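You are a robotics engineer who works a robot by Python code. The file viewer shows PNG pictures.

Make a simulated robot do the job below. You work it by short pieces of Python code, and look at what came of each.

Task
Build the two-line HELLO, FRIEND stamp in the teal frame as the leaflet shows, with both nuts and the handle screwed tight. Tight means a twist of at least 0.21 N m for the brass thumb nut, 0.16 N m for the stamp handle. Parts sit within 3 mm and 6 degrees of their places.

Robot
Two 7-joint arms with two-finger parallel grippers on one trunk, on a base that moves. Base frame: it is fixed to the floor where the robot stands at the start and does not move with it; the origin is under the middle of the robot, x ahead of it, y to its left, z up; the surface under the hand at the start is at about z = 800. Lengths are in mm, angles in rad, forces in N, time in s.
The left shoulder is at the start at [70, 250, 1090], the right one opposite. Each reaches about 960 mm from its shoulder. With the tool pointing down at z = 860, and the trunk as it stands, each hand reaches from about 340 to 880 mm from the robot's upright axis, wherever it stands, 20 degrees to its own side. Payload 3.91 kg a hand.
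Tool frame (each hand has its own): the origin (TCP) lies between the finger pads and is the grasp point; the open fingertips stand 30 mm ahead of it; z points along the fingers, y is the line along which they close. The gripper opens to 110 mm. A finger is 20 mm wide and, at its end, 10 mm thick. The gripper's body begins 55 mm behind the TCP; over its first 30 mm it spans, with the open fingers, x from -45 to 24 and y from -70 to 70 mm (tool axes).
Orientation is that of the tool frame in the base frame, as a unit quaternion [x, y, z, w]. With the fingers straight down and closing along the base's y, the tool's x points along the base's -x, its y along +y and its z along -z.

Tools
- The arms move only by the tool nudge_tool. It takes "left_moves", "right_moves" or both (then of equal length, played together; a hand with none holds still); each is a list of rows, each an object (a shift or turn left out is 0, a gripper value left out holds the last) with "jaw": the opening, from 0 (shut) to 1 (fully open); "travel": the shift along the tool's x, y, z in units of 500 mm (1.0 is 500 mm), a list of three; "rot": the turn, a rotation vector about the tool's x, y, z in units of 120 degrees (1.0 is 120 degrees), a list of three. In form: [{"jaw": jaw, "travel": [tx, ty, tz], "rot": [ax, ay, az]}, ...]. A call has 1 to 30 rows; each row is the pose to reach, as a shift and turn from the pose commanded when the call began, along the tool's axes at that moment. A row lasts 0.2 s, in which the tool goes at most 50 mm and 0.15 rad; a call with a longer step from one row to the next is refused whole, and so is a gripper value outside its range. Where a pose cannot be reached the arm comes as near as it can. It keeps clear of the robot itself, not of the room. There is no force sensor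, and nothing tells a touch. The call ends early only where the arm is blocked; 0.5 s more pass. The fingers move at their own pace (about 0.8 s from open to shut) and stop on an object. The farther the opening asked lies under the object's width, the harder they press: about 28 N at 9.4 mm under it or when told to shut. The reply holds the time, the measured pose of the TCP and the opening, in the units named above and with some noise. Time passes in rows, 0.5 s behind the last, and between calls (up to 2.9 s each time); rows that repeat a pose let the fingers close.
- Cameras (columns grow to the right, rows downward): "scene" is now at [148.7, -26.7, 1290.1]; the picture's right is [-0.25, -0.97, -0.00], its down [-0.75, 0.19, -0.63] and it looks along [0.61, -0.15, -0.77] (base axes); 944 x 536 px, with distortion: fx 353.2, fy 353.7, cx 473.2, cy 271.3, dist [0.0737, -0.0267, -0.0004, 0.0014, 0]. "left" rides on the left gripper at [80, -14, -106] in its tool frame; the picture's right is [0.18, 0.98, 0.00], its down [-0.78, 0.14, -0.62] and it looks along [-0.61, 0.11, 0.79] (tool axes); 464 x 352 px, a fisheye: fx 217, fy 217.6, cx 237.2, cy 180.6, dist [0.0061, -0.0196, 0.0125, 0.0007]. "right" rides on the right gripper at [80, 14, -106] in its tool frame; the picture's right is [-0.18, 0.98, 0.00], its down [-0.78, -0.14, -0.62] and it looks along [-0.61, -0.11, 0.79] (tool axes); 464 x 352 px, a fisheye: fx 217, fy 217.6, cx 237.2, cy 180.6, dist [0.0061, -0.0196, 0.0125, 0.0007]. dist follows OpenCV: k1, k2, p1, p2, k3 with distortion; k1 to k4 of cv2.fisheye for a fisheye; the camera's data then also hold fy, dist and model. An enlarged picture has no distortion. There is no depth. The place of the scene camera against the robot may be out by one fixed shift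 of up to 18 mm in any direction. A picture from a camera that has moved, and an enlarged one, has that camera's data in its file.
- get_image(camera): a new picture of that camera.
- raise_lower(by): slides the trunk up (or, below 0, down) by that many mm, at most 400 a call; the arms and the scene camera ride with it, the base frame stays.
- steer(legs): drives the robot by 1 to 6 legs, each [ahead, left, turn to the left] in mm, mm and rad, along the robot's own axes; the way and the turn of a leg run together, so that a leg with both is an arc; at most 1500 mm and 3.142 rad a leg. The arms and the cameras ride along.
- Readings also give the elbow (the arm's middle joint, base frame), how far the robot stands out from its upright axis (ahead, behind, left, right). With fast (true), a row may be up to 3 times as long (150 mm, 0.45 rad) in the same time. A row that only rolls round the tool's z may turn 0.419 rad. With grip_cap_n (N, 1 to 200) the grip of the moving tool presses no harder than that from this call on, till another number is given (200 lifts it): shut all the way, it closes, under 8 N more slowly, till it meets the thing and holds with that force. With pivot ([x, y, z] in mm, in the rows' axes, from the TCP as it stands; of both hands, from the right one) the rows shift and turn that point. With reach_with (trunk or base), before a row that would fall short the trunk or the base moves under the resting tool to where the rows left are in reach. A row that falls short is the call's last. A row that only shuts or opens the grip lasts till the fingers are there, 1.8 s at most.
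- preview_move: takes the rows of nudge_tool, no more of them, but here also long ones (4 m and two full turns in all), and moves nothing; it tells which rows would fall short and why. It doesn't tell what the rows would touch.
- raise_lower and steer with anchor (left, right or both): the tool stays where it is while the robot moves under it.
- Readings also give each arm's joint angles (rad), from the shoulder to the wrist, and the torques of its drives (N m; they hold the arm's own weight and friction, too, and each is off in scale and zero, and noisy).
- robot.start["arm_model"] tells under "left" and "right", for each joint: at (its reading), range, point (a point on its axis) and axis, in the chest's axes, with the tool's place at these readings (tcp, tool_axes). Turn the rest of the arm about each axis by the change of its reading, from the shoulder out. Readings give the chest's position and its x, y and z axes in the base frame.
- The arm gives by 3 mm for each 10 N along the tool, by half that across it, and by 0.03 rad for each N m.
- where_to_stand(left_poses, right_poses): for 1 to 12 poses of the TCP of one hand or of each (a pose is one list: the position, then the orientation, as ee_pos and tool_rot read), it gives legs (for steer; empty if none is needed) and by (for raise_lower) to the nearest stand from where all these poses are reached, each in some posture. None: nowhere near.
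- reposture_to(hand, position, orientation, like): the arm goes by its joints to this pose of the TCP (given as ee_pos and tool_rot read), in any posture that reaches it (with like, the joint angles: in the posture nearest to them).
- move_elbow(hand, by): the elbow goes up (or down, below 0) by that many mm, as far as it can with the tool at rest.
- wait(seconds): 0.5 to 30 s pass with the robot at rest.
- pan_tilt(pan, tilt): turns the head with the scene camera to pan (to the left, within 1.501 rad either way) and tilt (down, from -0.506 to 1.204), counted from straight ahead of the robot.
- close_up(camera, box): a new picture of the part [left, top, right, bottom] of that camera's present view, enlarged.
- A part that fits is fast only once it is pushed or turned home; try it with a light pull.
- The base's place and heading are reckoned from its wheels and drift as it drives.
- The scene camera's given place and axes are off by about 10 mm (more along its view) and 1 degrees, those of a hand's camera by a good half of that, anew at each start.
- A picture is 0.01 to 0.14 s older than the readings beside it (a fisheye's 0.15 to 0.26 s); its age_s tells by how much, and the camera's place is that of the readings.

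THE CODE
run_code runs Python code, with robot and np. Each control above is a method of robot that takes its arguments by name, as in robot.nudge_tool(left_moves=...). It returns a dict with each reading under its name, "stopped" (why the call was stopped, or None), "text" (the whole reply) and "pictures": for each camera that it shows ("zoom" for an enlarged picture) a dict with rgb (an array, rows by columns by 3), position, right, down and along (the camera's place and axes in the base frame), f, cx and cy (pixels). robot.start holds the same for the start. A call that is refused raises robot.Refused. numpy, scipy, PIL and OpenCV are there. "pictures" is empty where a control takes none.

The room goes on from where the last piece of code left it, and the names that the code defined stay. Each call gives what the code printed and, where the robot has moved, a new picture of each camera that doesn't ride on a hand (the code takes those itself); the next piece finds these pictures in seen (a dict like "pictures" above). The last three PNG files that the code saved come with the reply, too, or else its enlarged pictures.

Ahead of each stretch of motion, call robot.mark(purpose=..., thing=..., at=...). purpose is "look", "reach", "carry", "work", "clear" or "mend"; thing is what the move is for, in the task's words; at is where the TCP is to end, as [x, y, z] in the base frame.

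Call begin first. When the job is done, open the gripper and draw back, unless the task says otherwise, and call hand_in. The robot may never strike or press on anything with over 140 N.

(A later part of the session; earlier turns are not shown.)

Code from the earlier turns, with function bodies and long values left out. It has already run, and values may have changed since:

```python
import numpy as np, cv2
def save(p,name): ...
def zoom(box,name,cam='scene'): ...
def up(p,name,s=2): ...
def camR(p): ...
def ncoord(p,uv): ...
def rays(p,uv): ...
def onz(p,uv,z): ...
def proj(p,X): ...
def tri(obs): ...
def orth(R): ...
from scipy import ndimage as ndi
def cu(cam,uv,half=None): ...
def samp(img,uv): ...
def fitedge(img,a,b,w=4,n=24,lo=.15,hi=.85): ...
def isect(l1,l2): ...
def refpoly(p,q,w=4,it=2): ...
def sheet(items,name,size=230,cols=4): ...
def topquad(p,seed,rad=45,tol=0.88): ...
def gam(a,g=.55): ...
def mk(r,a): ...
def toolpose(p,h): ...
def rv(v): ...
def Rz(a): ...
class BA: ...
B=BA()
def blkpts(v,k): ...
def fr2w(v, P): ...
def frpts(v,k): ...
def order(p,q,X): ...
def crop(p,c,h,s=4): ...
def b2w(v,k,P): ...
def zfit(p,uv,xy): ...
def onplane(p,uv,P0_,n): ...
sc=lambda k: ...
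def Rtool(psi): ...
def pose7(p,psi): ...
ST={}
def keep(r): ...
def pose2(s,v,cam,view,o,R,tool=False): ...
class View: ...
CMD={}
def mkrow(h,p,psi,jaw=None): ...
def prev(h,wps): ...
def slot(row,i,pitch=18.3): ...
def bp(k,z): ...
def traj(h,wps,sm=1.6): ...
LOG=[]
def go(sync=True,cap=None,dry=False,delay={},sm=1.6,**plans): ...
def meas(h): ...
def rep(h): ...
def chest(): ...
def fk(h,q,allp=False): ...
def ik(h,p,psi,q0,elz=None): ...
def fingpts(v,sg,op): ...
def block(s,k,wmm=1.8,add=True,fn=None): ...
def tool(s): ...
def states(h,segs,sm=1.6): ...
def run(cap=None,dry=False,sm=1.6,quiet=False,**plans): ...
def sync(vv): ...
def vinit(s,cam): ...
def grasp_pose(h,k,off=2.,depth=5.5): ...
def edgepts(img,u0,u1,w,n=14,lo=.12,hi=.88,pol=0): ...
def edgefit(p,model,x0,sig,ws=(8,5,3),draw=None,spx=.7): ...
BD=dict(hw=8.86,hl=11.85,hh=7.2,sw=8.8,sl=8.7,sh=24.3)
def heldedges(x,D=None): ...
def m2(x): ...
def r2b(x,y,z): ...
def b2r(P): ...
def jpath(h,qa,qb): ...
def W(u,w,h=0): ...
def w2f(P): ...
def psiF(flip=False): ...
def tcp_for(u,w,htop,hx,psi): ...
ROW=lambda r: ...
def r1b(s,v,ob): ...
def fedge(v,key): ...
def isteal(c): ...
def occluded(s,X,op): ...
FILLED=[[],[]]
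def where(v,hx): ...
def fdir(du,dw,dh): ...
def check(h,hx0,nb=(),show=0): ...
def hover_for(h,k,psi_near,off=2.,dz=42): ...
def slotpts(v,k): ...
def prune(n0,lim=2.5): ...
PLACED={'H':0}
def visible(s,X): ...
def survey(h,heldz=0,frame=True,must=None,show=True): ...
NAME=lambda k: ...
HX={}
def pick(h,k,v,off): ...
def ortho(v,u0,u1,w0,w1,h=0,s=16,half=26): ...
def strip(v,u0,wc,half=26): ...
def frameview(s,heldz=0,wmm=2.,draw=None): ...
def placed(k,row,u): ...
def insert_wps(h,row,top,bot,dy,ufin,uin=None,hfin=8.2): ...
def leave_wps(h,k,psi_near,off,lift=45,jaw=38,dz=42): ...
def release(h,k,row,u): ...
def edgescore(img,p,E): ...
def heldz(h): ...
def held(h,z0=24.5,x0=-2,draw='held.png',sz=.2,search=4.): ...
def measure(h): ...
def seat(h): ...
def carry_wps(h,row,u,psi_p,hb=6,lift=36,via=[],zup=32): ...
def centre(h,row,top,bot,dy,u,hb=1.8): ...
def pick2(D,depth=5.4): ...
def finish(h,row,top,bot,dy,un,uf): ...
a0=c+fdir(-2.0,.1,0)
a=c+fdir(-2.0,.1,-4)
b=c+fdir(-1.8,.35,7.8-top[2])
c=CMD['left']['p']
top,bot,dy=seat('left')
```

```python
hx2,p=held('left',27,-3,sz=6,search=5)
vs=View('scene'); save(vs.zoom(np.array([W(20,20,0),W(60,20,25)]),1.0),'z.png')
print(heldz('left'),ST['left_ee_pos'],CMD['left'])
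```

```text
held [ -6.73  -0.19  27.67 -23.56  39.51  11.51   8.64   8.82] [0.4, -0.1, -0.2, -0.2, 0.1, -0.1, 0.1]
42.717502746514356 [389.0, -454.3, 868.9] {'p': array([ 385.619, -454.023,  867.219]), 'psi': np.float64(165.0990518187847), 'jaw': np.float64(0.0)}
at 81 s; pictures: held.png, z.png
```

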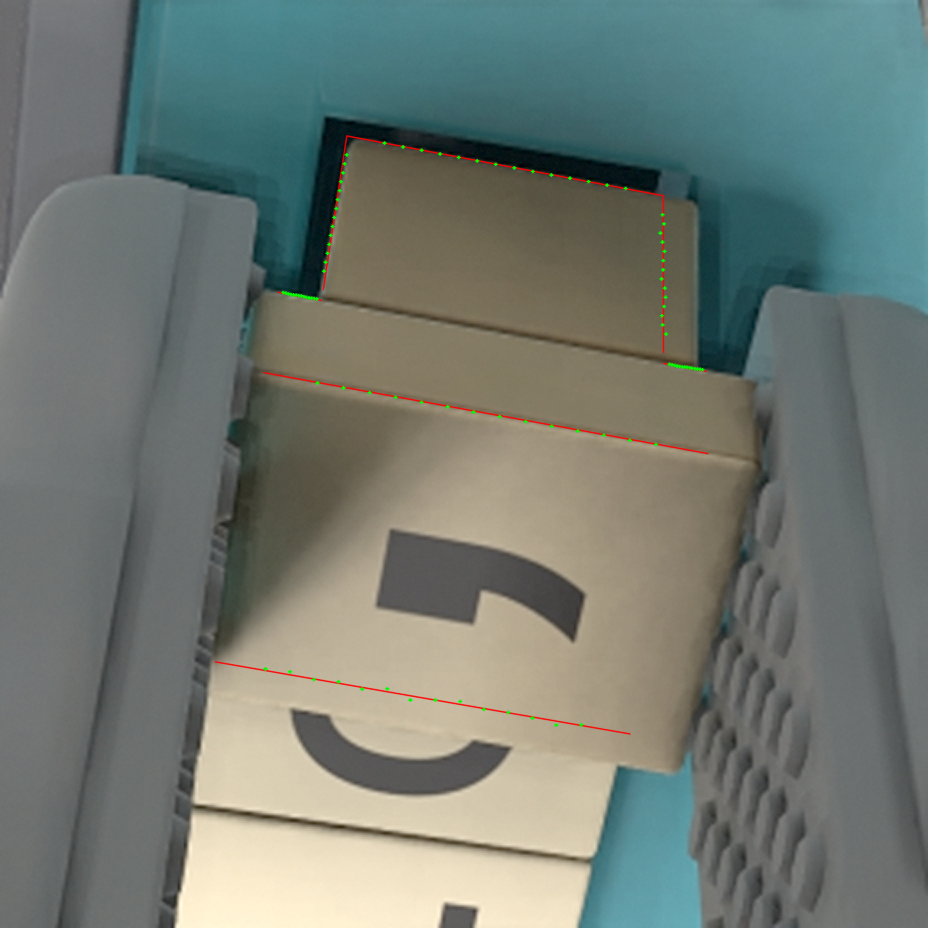

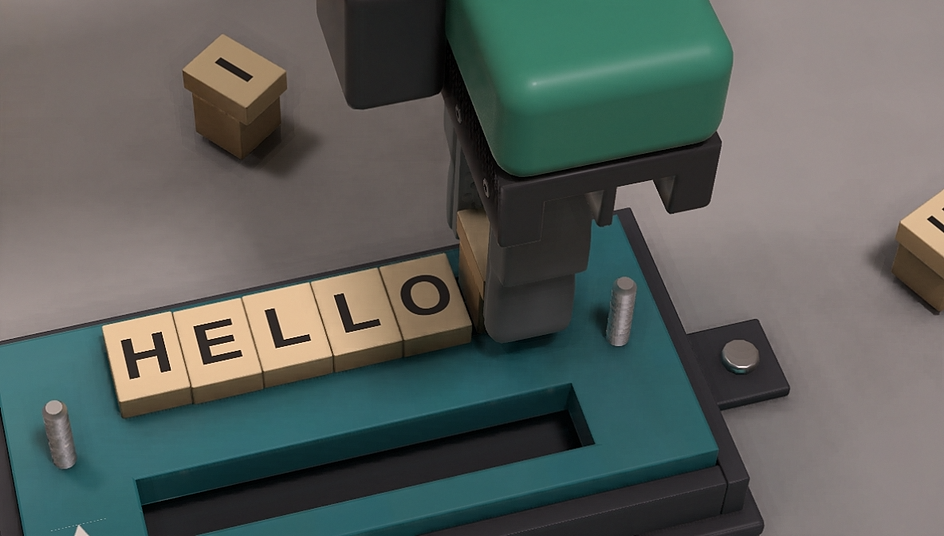

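```python
def held_free(h,zs,x0,draw='held.png',sz=1.5):
    full=robot.get_image(camera=h)['pictures'][h]; u=proj(B.cal(full,h,tool=True),np.array([x0,0,26.])); p=B.cal(cu(h,u,30),h,tool=True)
    img=ndi.gaussian_filter(p['rgb'].astype(float),(1,1,0))
    C=[np.array([x,y,z,rx,0,0]) for z in zs for x in np.arange(x0-3,x0+3,.2) for y in(-.4,0,.4) for rx in(-30,0,30)]
    x0=C[int(np.argmax([edgescore(img,p,heldedges(c)) for c in C]))]; print(x0)
    m=lambda x:heldedges(x[:6],dict(BD,sl=8.92,hw=8.95,sw=8.95))
    x,res=edgefit(p,m,x0,[1.5,.6,sz,30,30,20],(7,5,3),draw); print('held',x.round(2),res); return x
hx2=held_free('left',[17.5],-1.5)
v=survey('left',52); where(v,hx2)
```

```text
[ -1.1  -0.4  17.5 -30.    0.    0. ]
held [ -1.3   -0.38  17.82 -44.01   3.02  -1.01] [0.2, -0.3, -0.1, -0.1, -0.3, 0.3, 0.2]
left survey lA:0.2 lines 16 corr [-0.7  1.3 -0.4  0.7  0.7 -0.3]
top [45.37 19.27 24.42] bottom [45.32 18.3   0.14] yaw -0.4 rows 19.45
at 81 s; pictures: held.png
```

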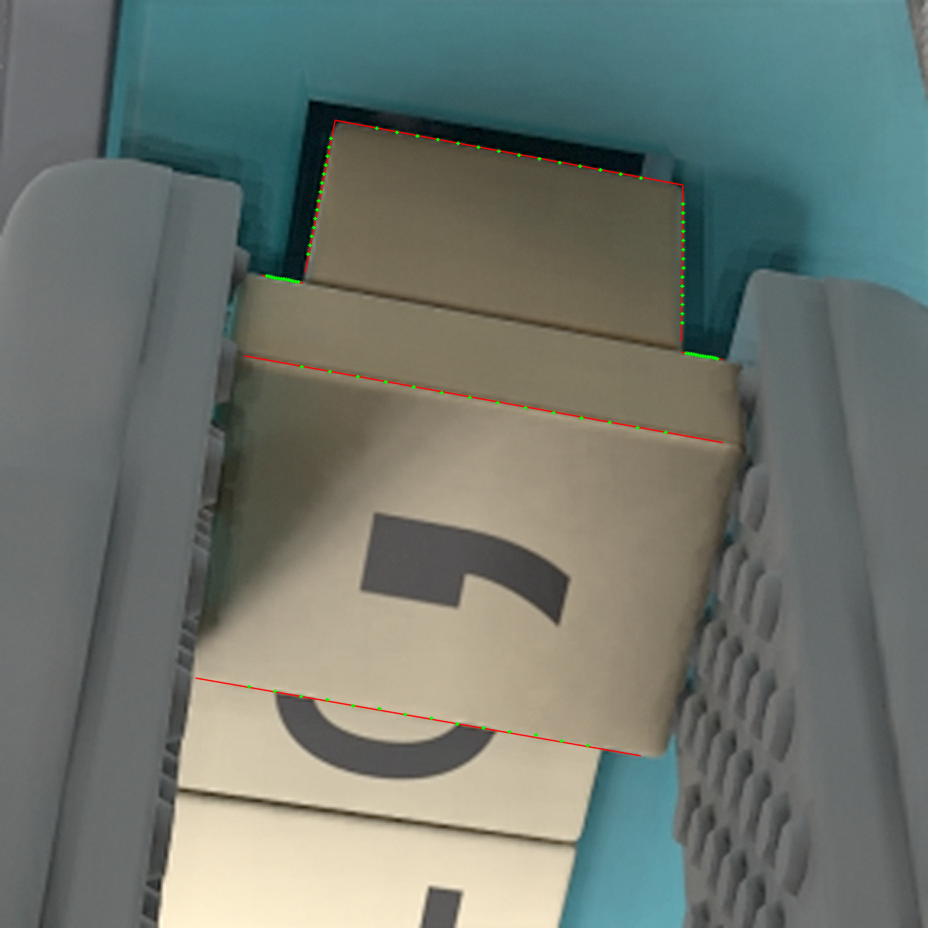

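```python
BD.update(sl=8.92,hw=8.92,sw=8.92)
def refit(h,draw='held.png',sz=.1):
    x0=HX[h]; full=robot.get_image(camera=h)['pictures'][h]; u=proj(B.cal(full,h,tool=True),np.array([x0[0],0,x0[2]+6.])); p=B.cal(cu(h,u,30),h,tool=True)
    img=ndi.gaussian_filter(p['rgb'].astype(float),(1,1,0))
    C=[x0+[x,y,0,rx,0,0] for x in np.arange(-.6,.7,.2) for y in(-.3,0,.3) for rx in(-24,-12,0,12,24)]
    x1=C[int(np.argmax([edgescore(img,p,heldedges(c))-.002*abs(c[3]-x0[3]) for c in C]))]
    x,res=edgefit(p,heldedges,x1,[1,.5,sz,25,25,15],(6,4,3),draw); print('held',x.round(2),res); HX[h]=x; return x
def measure(h):
    v=survey(h,52); return where(v,refit(h))
HX['left']=hx2
c=CMD['left']['p']
run(left=[[(c+fdir(0,0,5.5),None,None,4),(c+fdir(0,1.2,5.8),None,None,1.5)]],sm=1.0); top,bot,dy=measure('left'); print(ST['left_joint torques'])
```

```text
left t 81.8 pos [ 387.8 -455.4  870.9] err [ 1.  -1.1 -2.1] rot err mrad [6. 2. 3.] open 22.9 q [1.478, 0.0, -1.548, 1.588, -1.665, 1.599, 0.005]
left survey lA:0.3 lines 12 corr [ 1.4  0.3 -0.1 -0.1 -1.  -0. ]
held [ -1.28  -0.38  17.79 -44.63   3.83  -1.48] [0.2, 0.1, -0.1, -0.1, -0.3, 0.3, 0.2]
top [46.95 19.12 25.62] bottom [46.95 17.98  1.35] yaw -0.46 rows 19.45
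[17.13, -1.8, 7.53, -1.25, -0.09, 0.06, 0.23]
at 82 s; pictures: scene, held.png
```

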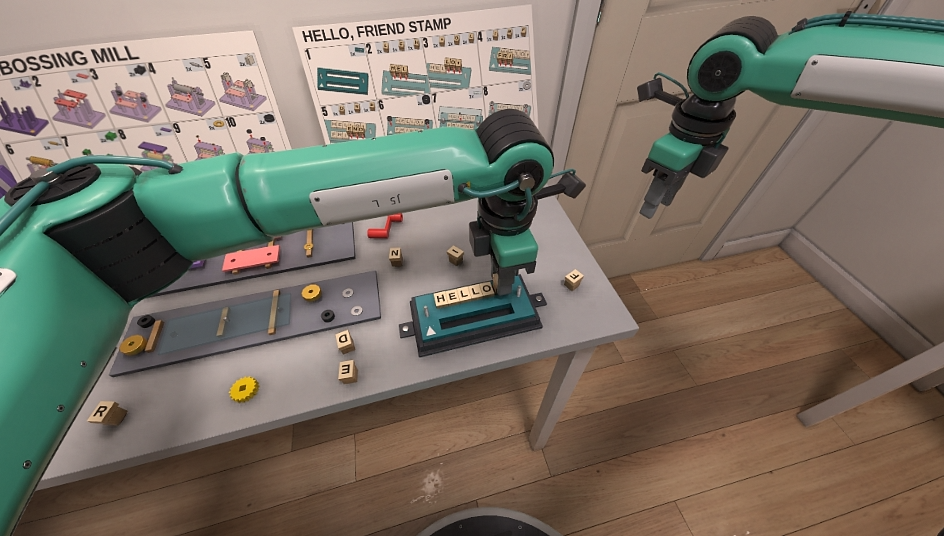

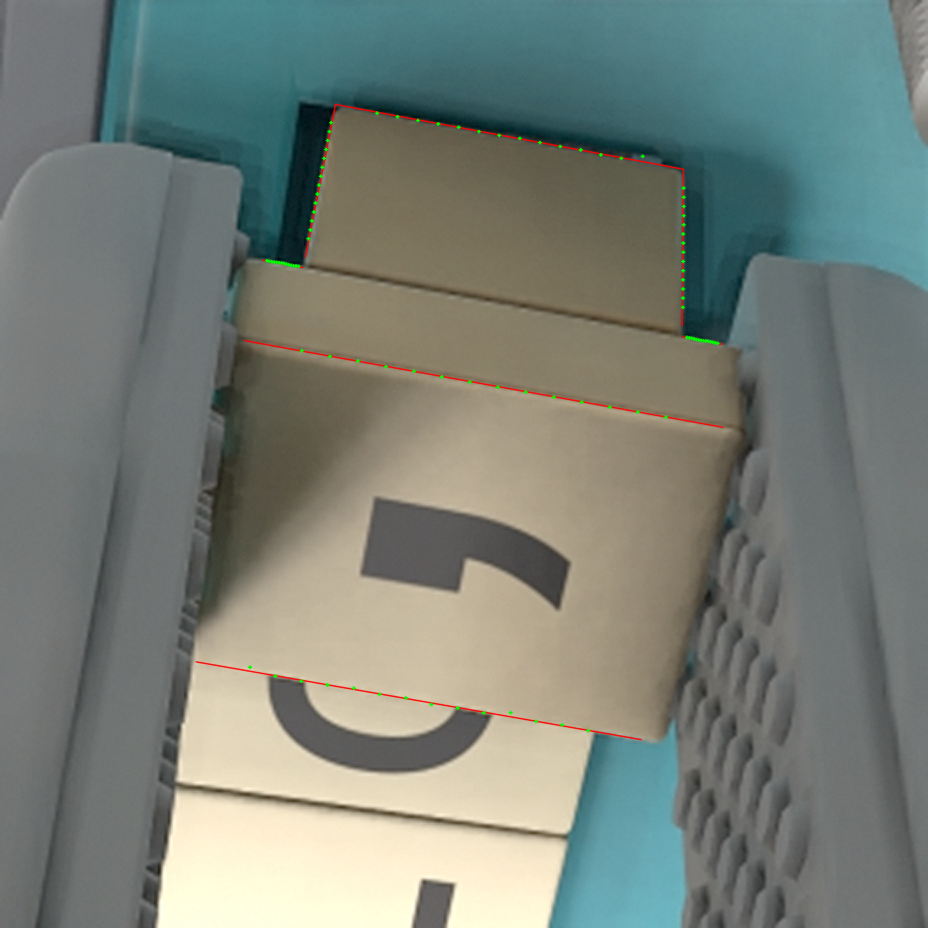

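```python
c=CMD['left']['p']
run(left=[[(c+fdir(-2.6,1.5,0.3),CMD['left']['psi']+.3,None,2)]],sm=1.0); top,bot,dy=measure('left')
```

```text
left t 82.6 pos [ 391.7 -452.8  870.9] err [ 2.8 -0.6 -2.4] rot err mrad [ 6.  2. -2.] open 22.9 q [1.478, 0.007, -1.548, 1.592, -1.665, 1.597, -0.002]
left survey lA:0.3 lines 16 corr [-0.7  1.7 -1.3  0.8  0.3  0.1]
held [ -1.28  -0.37  17.77 -44.23   2.96  -1.24] [0.2, -0.1, -0.1, -0.1, -0.2, 0.2, 0.1]
top [44.4  20.22 25.77] bottom [44.41 19.08  1.49] yaw -0.45 rows 19.45
at 83 s; pictures: scene, held.png
```

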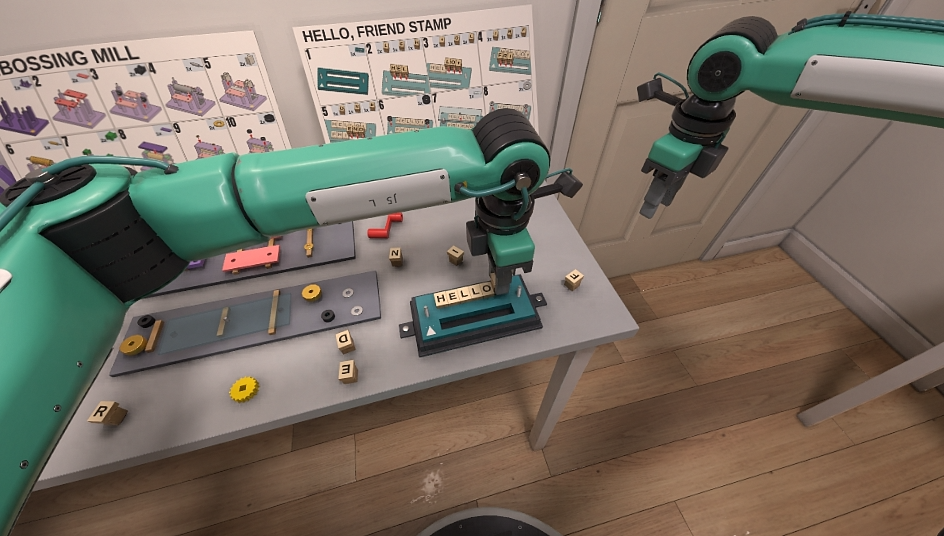

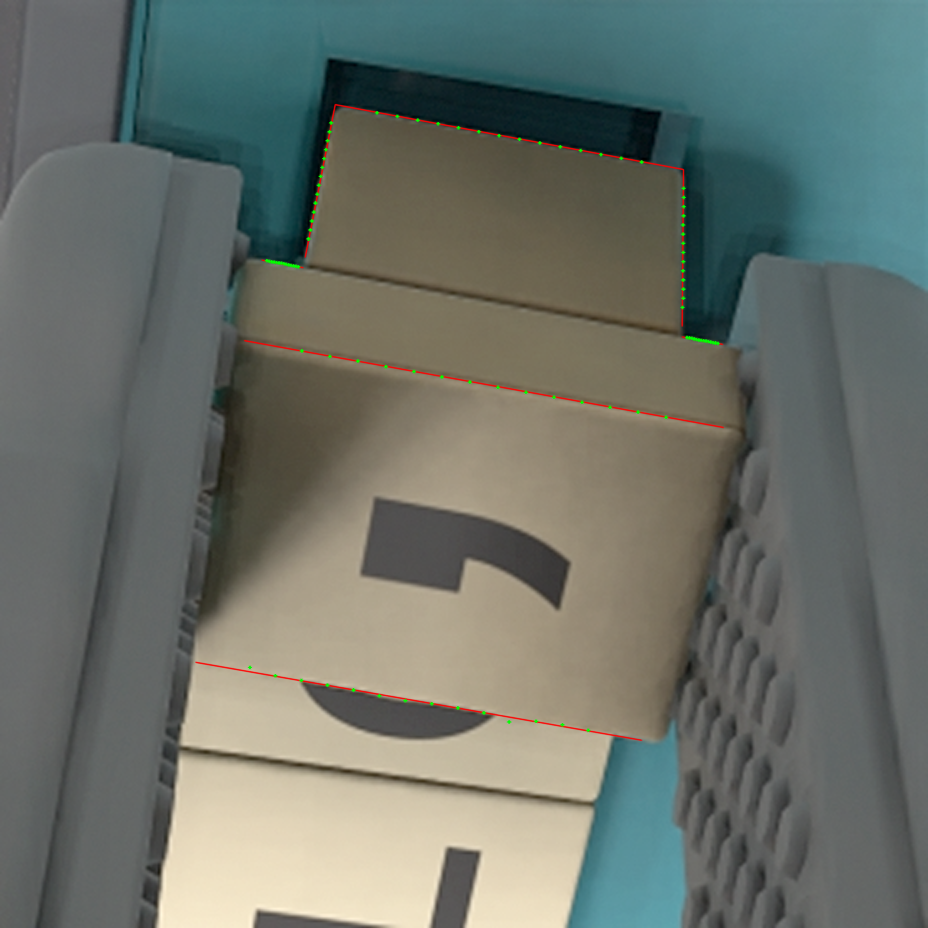

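```python
c=CMD['left']['p']
run(left=[[(c+fdir(.5,.5,0),None,None,1.),(c+fdir(.5,.5,-5),None,None,2.5)]],sm=1.0); top,bot,dy=seat('left'); print(ST['left_joint torques'])
def dip(h): 
    save(cu(h,proj(B.cal(robot.get_image(camera=h)['pictures'][h],h,tool=True),np.array([0,0,34.])),30),'seat.png')
dip('left')
```

```text
left t 83.6 pos [ 390.4 -454.   869.3] err [ 1.2 -1.2  1. ] rot err mrad [ 6. -1. -2.] open 22.9 q [1.477, 0.003, -1.55, 1.587, -1.667, 1.595, -0.002]
top [44.49 21.3  25.41] bottom [44.49 20.16  1.13] yaw -0.52 rows 19.45
[14.58, -1.16, 4.41, -1.78, -0.34, 0.05, 0.31]
at 84 s; pictures: scene, seat.png
```

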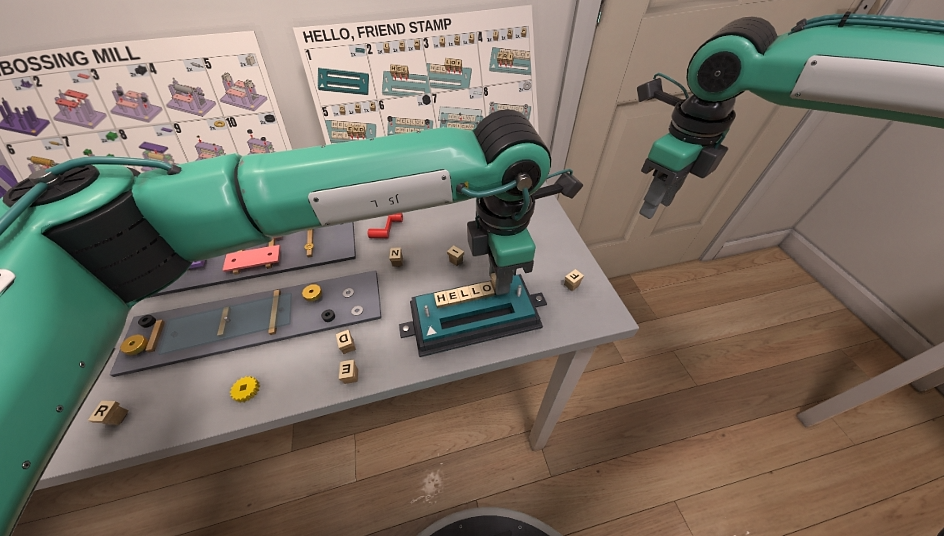

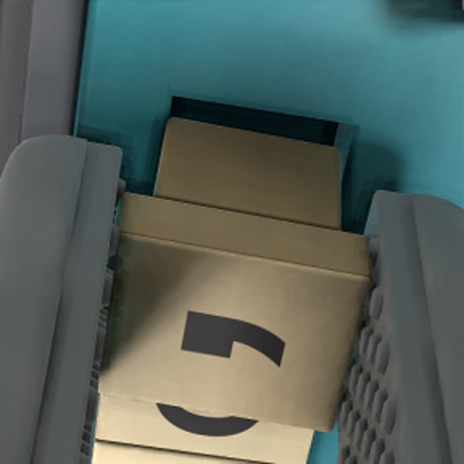

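```python
c=CMD['left']['p']
run(left=[[(c+fdir(0,-.4,1.0),None,None,1.),(c+fdir(0,-2.2,.6),None,None,.6)]],sm=1.0); top,bot,dy=seat('left'); print(ST['left_joint torques']); dip('left')
```

```text
left t 85.0 pos [ 388.3 -453.6  866.9] err [ 1.2 -1.4 -2. ] rot err mrad [ 6. -1. -2.] open 22.9 q [1.473, 0.003, -1.553, 1.593, -1.672, 1.593, 0.005]
top [44.56 19.99 21.69] bottom [44.49 18.91 -2.58] yaw -0.56 rows 19.45
[17.58, -2.17, 7.6, -0.82, 0.18, 0.04, 0.34]
at 85 s; pictures: scene, seat.png
```

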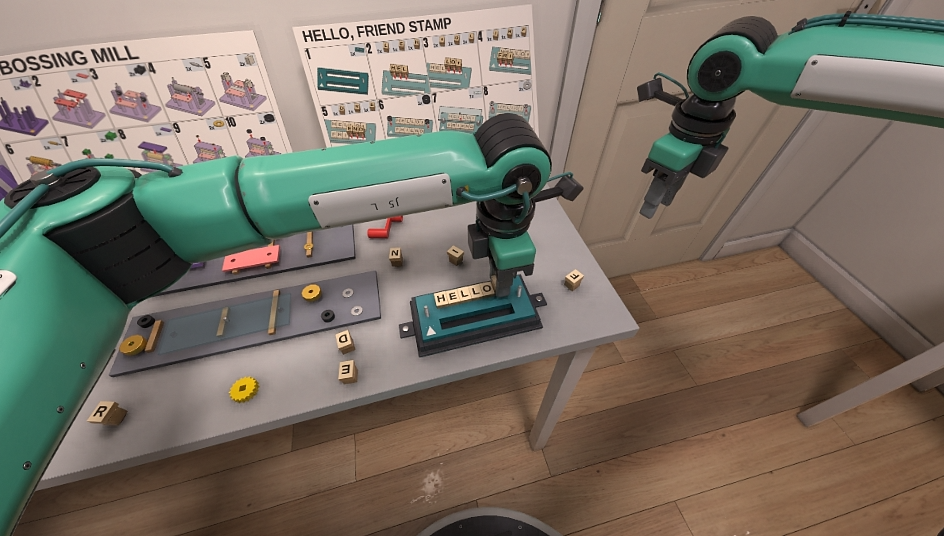

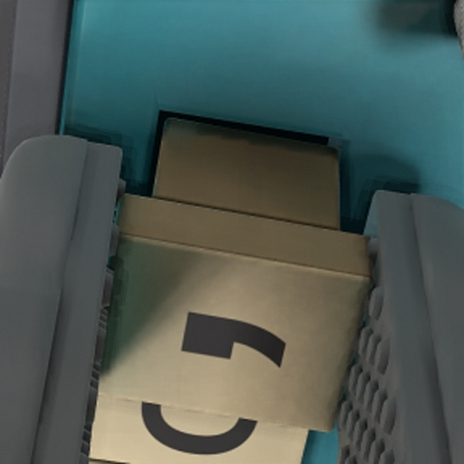

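```python
c=CMD['left']['p']; b=c+fdir(.9,.3,-8.6)
robot.mark(purpose='carry',thing='comma',at=list(b))
run(left=[[(c+fdir(.9,.3,-3),None,None,2.5),(b,None,None,3.5)]],sm=1.0); top,bot,dy=seat('left'); print(ST['left_joint torques'])
if top[2]<14.6:
    run(left=[('jaw',30.5)]); dip('left')
```

```text
left t 86.2 pos [ 389.6 -453.9  858.4] err [ 2.4 -0.7 -1.9] rot err mrad [ 6. -1. -2.] open 22.9 q [1.463, 0.003, -1.564, 1.59, -1.681, 1.583, 0.002]
top [45.23 19.79 13.87] bottom [ 45.2   18.71 -10.4 ] yaw -0.39 rows 19.46
[17.03, -2.17, 7.56, -1.17, 0.17, 0.11, 0.3]
left t 86.8 pos [ 389.8 -453.6  858.4] err [ 2.6 -0.4 -1.9] rot err mrad [ 6.  2. -2.] open 31.1 q [1.463, 0.003, -1.564, 1.588, -1.681, 1.583, 0.0]
at 87 s; pictures: scene, seat.png
```

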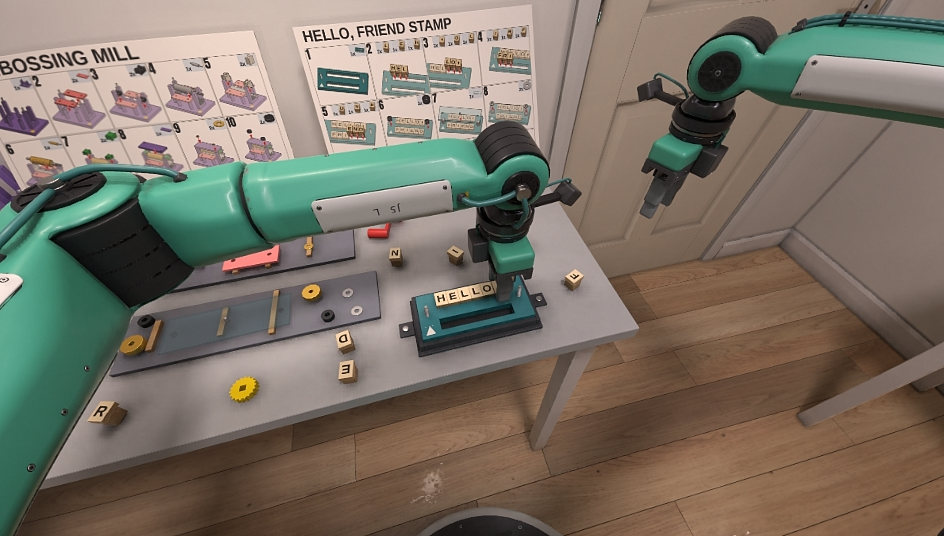

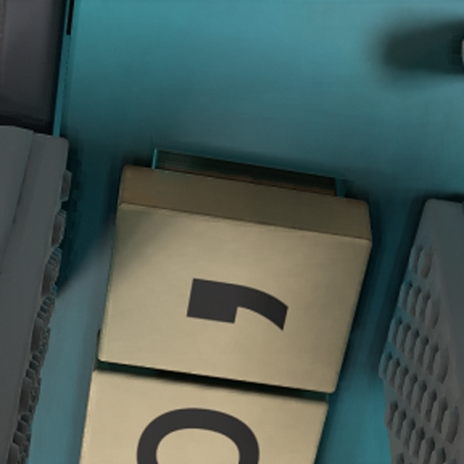

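```python
FILLED[0].append(45.); placed('C',0,45.)
wl,hl_=leave_wps('left','R',149,2.2,lift=50)
hv,psi=hover_for('right','F',280,0)
plan=dict(left=[wl],right=[('hold',7),[(hv+[0,0,10],psi,None,35),(hv,psi,None,20)]])
run(dry=True,**plan)
robot.mark(purpose='reach',thing='letter F (left hand: letter R)',at=list(hv-[0,0,42]))
run(**plan)
vs=survey('scene'); v=survey('right',frame=False,must='F'); vl=survey('left',frame=False,must='R'); B.show(['p_'+k for k in PLACED]+['frame'])
save(vs.zoom(np.array([W(-70,30,0),W(70,-20,0)]),1.1),'z.png'); up(vl.p,'hl.png')
```

```text
15 rows every row is in reach
left t 91.2 pos [466.7  60.3 891.5] err [-0.3 -0.3 -1.4] rot err mrad [-3. -2.  1.] open 38.1 q [1.422, 1.368, -1.438, 2.199, -1.604, 1.574, -1.04]
right t 91.2 pos [ 351.7 -574.3  891.6] err [-0.7 -3.  -1.3] rot err mrad [ 2.  2. -3.] open 37.2 q [1.906, 1.002, -2.002, 2.133, 1.648, -1.353, -2.478]
scene survey sF:0.5 sR:0.1 sI:0.3 sE2:0.3 sN:0.1 sD:0.3 sA:0.3 spH:0.4 spE1:0.2 spL1:0.3 spL2:0.2 spO:0.3 spC:1.1 lines 72 corr [ 0.8  0.5  0.3 -0.3  1.   0.5]
drop ['rpO']
right survey rF:0.4 rpL2:0.6 rpC:0.5 lines 0 corr [ 0.   0.5 -0.7 -0.6 -0.7  2.4]
left survey lR:0.3 lines 0 corr [-0.6  1.2  0.6  0.6  0.1  0.4]
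p_H [-46.325  19.836   7.84    0.181] +- [0.06  0.065 0.086 0.159]
p_E1 [-28.363  19.253   7.99    0.209] +- [0.09  0.125 0.117 0.316]
p_L1 [-10.379  19.455   8.011  -0.04 ] +- [0.092 0.127 0.117 0.327]
p_L2 [ 7.759 19.623  8.011  0.131] +- [0.088 0.106 0.101 0.235]
p_O [25.604 19.504  8.008  0.09 ] +- [0.13  0.155 0.118 0.458]
p_C [44.515 19.357  7.931  0.28 ] +- [0.115 0.112 0.098 0.257]
frame [ 381.412 -403.726  826.799  -14.162] +- [0.126 0.145 0.277 0.033]
at 91 s; pictures: scene, z.png, hl.png
```

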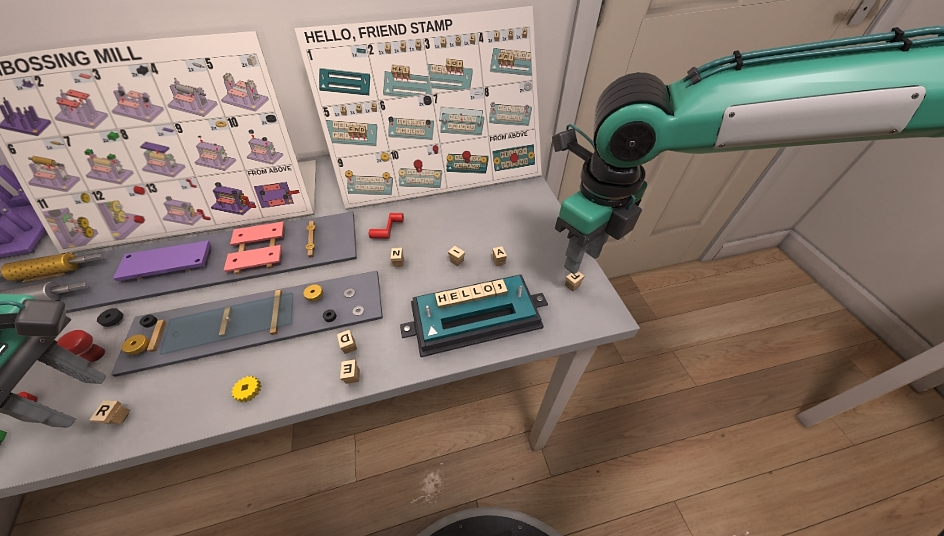

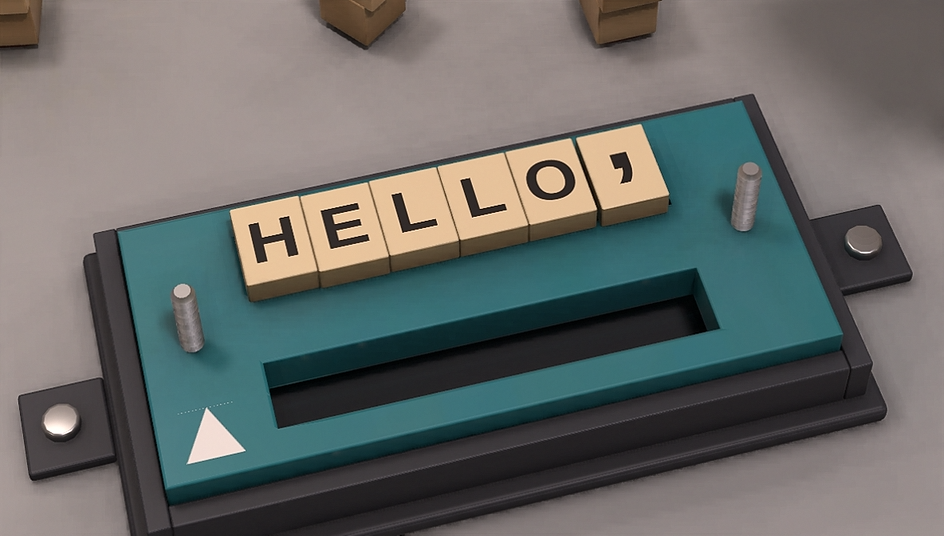

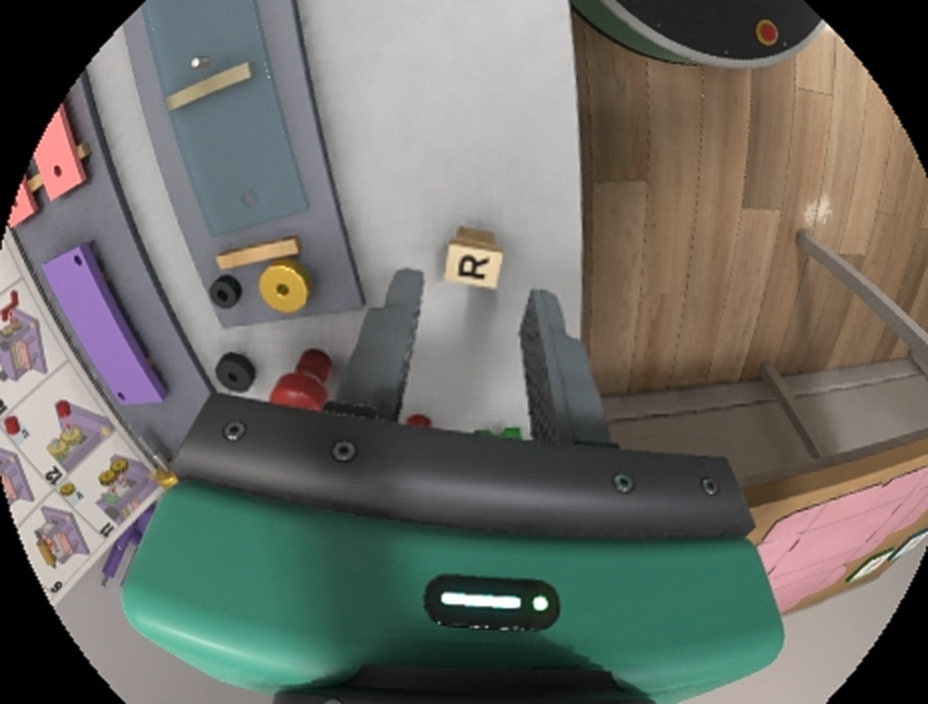

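```python
VL_R=vl; ZL={k:vl.c(cu('left',uv,hh)) for k,uv,hh in(('nut2',(142,143),28),('sp2',(113,146),28),('hole',(124,100),28),('pstud',(100,31),28),('plate',(115,65),65),('handle',(151,190),28))}
pick2({'left':('R',vl,2.4),'right':('F',v,-.5)})
HX['right'][5]=np.clip(HX['right'][5],-5,5)
wps,t=carry_wps('right',1,-43.8,psiF(),hb=7)
robot.mark(purpose='carry',thing='letter F',at=list(t-[0,0,23]))
run(right=[wps]); top,bot,dy=measure('right')
```

```text
sync left [-0.63 -0.34 -0.83] 0.1 tilt [-1.1 -4.5]
sync right [ 0.54 -2.2  -0.01] -0.06 tilt [-0.5  2.4]
left t 92.9 pos [467.9  57.9 851. ] err [ 0.9 -2.4  0. ] rot err mrad [6. 1. 3.] open 23.1 q [1.347, 1.351, -1.478, 2.187, -1.688, 1.499, -1.031]
right t 92.9 pos [ 350.6 -572.5  849.5] err [-1.3 -1.1 -1.5] rot err mrad [4. 4. 5.] open 22.8 q [1.824, 0.986, -2.026, 2.128, 1.564, -1.292, -2.457]
held [-4.35 -0.45 24.24  9.63  5.37 -0.36  9.13  8.95] [0.0, 0.1, -0.1, -0.0, -0.2, 0.0, -0.0]
held [ 0.66 -0.01 23.94 12.97  2.07 -7.02  8.97  8.94] [-0.2, 0.1, 0.2, 0.2, 0.0, -0.0, -0.1]
right t 97.1 pos [ 373.  -355.8  882.2] err [-0.5  0.1  0.2] rot err mrad [2. 7. 6.] open 22.8 q [1.922, 0.41, -1.998, 2.084, 1.73, -1.175, 0.002]
odd shape N 1.55
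right survey rI:0.6 rpE1:0.6 rpL1:0.6 rpL2:0.7 rpO:0.3 rpC:0.3 lines 0 corr [ 0.5  0.3 -0.9 -0.2  2.2 -3.8]
held [ 0.73  0.1  23.87 17.09  2.63 -4.83] [-0.4, 0.2, 0.3, 0.1, -0.5, 0.4, -0.2]
top [-43.88 -20.52  32.21] bottom [-43.76 -20.29   7.91] yaw 0.16 rows 19.47
at 97 s; pictures: scene, held_left.png, held_right.png, held.png
```

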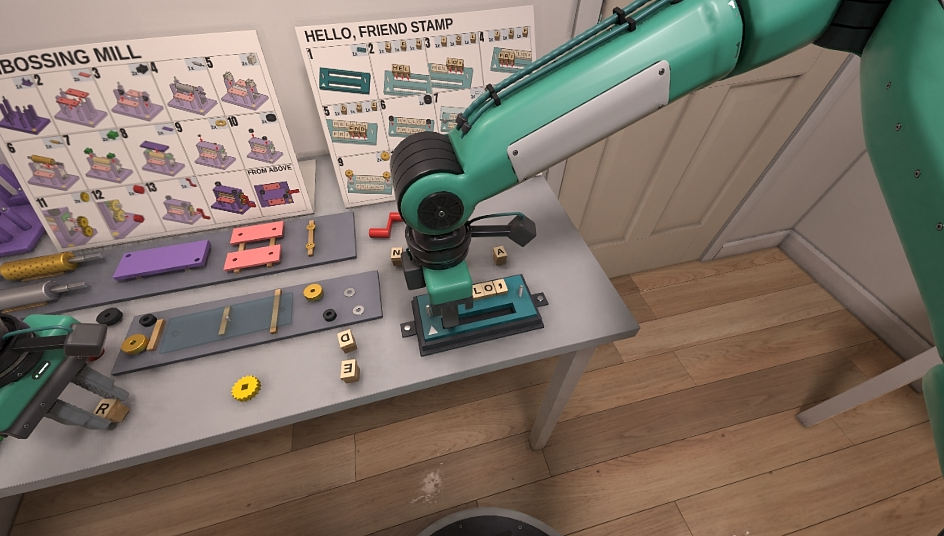

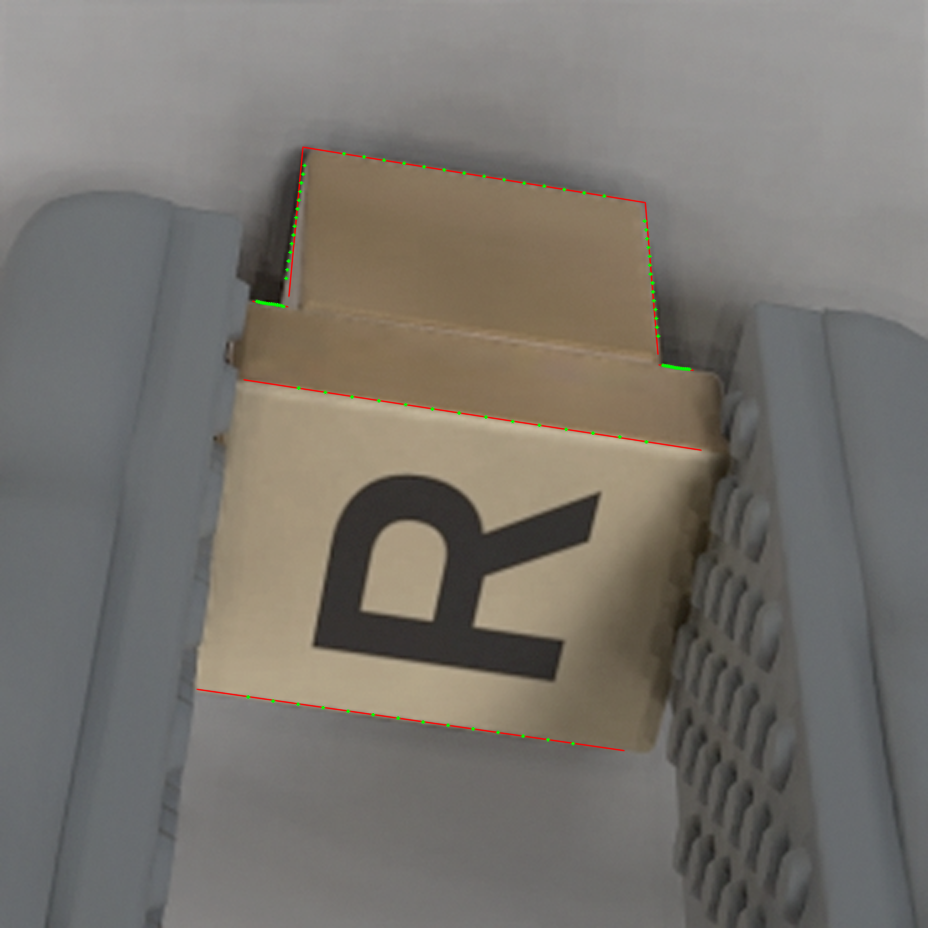

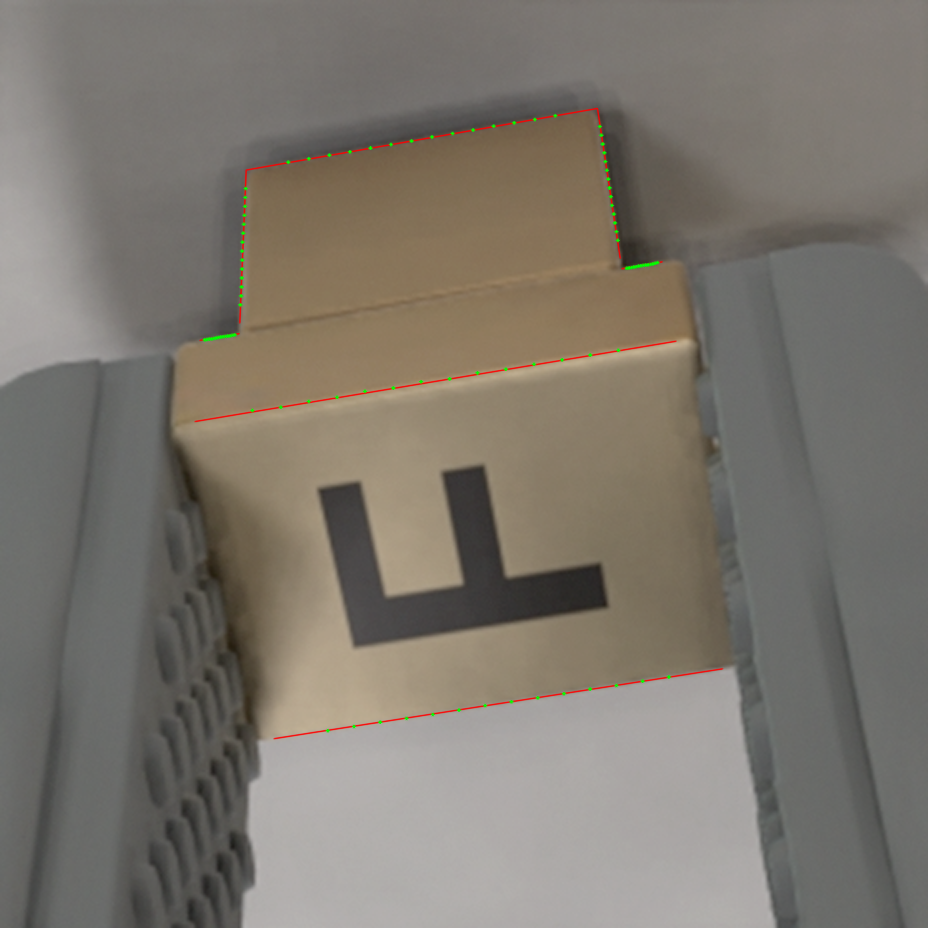

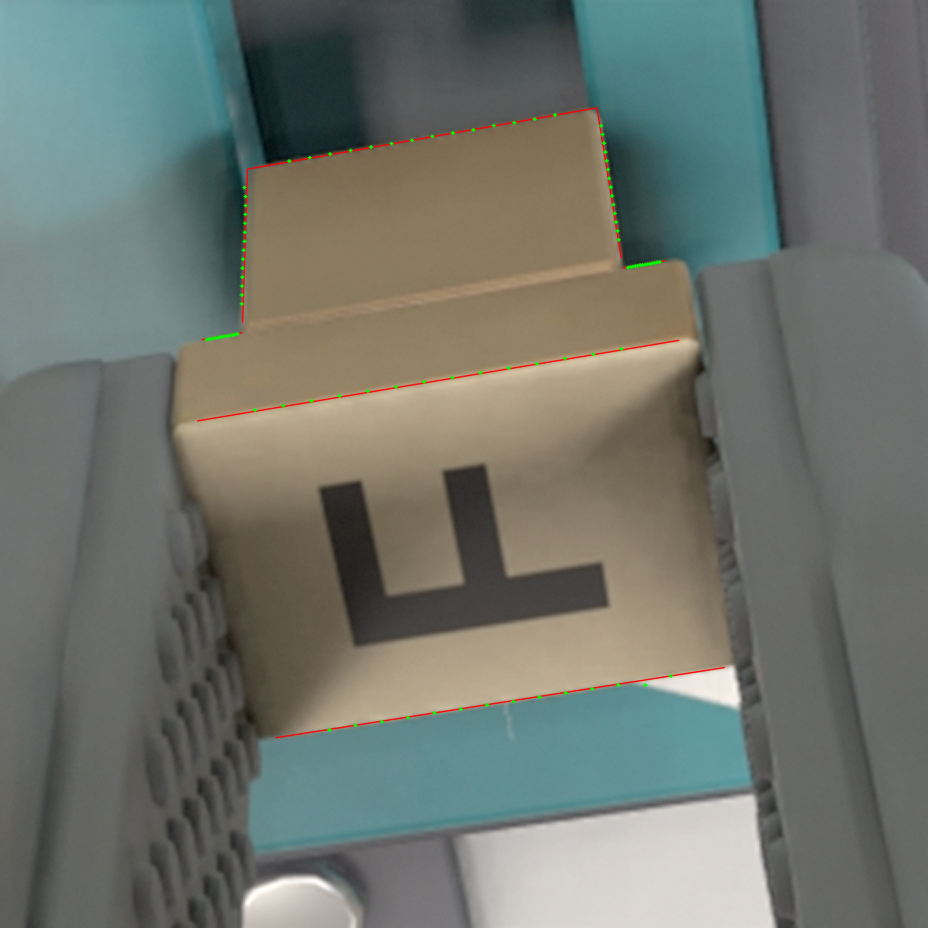

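```python
def heldedges(x,D=None,side=None):
    D=D or BD; hw,hl,hh,sw,sl,sh=[D[k] for k in('hw','hl','hh','sw','sl','sh')]; s=SIDE[0]
    E=[[(hw,-hl+1,0),(hw,hl-1,0)],[(-hw,-hl+1,0),(-hw,hl-1,0)],[(hw,-hl+1,hh),(hw,-sl-.8,hh)],[(hw,sl+.8,hh),(hw,hl-1,hh)],
       [(sw,-s*sl,hh+1),(sw,-s*sl,sh)],[(sw,s*sl,sh),(sw-7,s*sl,sh)],[(sw,-sl,sh),(sw,sl,sh)]]
    R=rv(np.array(x[3:6])/1000); return [np.array(e)@R.T+x[:3] for e in E]
SIDE=[1]
_refit,_held=refit,held
def refit(h,*a,**k): SIDE[0]=1 if h=='right' else -1; return _refit(h,*a,**k)
def held(h,*a,**k): SIDE[0]=1 if h=='right' else -1; return _held(h,*a,**k)
def entered(h):
    v=survey(h,52,show=False); r=where(v,HX[h]); dip(h); return r
def enter(h,row,top,bot,dy,u):
    c=CMD[h]['p']; d=fdir(u-bot[0],ROW(row)-bot[1],0); k=max(0,bot[2]-3.5)
    run(**{h:[[(c+d+[0,0,-k],CMD[h]['psi']-dy,None,max(1.5,k/1.5)),(c+d+[0,0,-3.2-bot[2]],None,None,3)]]},sm=1.0)
    print(ST[h+'_joint torques'],'before',LOG[-2][h+'_joint torques']); return entered(h)
def home(h,row,top,bot,uf):
    c=CMD[h]['p']; a=c+fdir(0,0,9.6-top[2]); b=c+fdir(uf-top[0]-.5,0,7.7-top[2])
    run(**{h:[[(a,None,None,6),(b,None,None,2.5)]]},sm=1.0); return seat(h)
top,bot,dy=measure('right')
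top,bot,dy=enter('right',1,top,bot,dy,-43.8)
if bot[2]<-1.5: top,bot,dy=home('right',1,top,bot,-46.3)
```

```text
odd shape N 1.54
right survey rI:0.5 rpE1:0.5 rpL1:0.6 rpL2:0.6 rpO:0.4 rpC:0.3 lines 0 corr [ 0.5  0.2 -1.  -0.2  1.6 -3.6]
held [  0.75  -0.07  23.84   5.39   2.37 -11.35] [-0.4, 0.2, 0.2, 0.1, -0.2, -0.1, -0.2]
top [-43.84 -20.34  32.16] bottom [-43.73 -20.38   7.86] yaw 0.54 rows 19.47
right t 98.3 pos [ 372.9 -355.   876.4] err [-1.5  1.   5.4] rot err mrad [-3.  0. 11.] open 22.8 q [1.909, 0.401, -2.007, 2.08, 1.707, -1.168, 0.021]
[16.24, -2.24, 5.42, -1.65, 0.2, 0.36, 0.05] before [21.57, -0.62, 8.84, -2.41, 0.03, -0.02, 0.06]
top [-45.01 -20.18  24.45] bottom [-44.81 -20.01   0.15] yaw 0.17 rows 19.47
at 98 s; pictures: scene, held.png, seat.png
```

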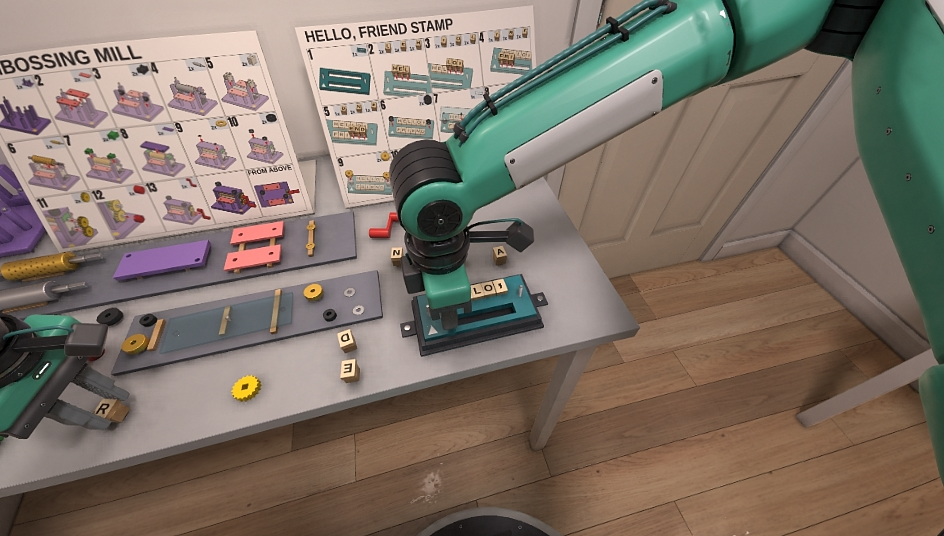

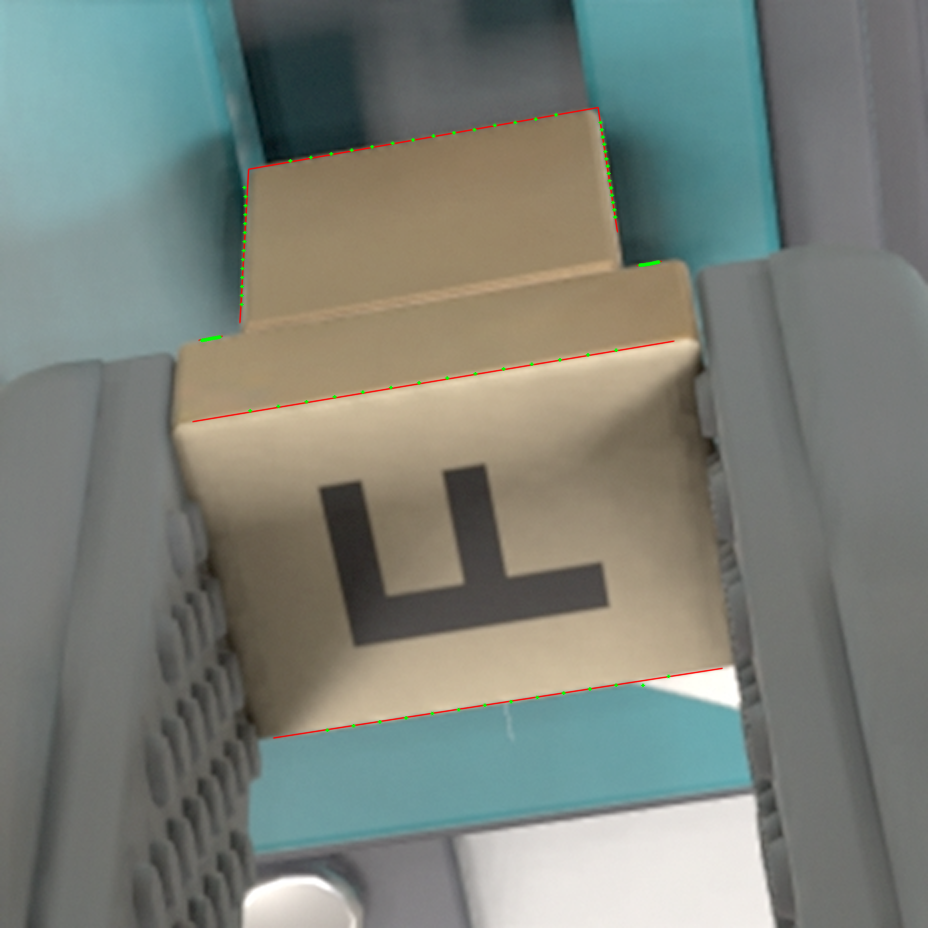

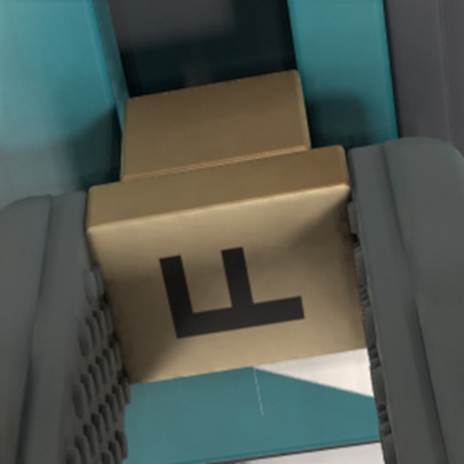

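```python
def sweep(h,row,bot,rise=1.3):
    s=np.sign(ROW(row)-bot[1]); d=abs(ROW(row)-bot[1]); c=CMD[h]['p']
    run(**{h:[[(c+fdir(0,.4*s,rise),None,None,1.3),(c+fdir(0,(d+1.2)*s,rise-.4),None,None,.7)]]},sm=1.0)
    print(ST[h+'_joint torques']); return entered(h)
top,bot,dy=sweep('right',1,bot)
if bot[2]<-1.2: top,bot,dy=home('right',1,top,bot,-46.3)
```

```text
right t 99.2 pos [ 373.2 -355.   876.4] err [-2.9  1.5  4.5] rot err mrad [-3.  0. 11.] open 22.8 q [1.908, 0.403, -2.005, 2.077, 1.71, -1.169, 0.016]
[18.88, -1.01, 6.6, -2.58, -0.3, 0.15, 0.1]
top [-45.08 -19.92  24.13] bottom [-44.87 -19.82  -0.17] yaw 0.2 rows 19.47
at 99 s; pictures: scene, seat.png
```

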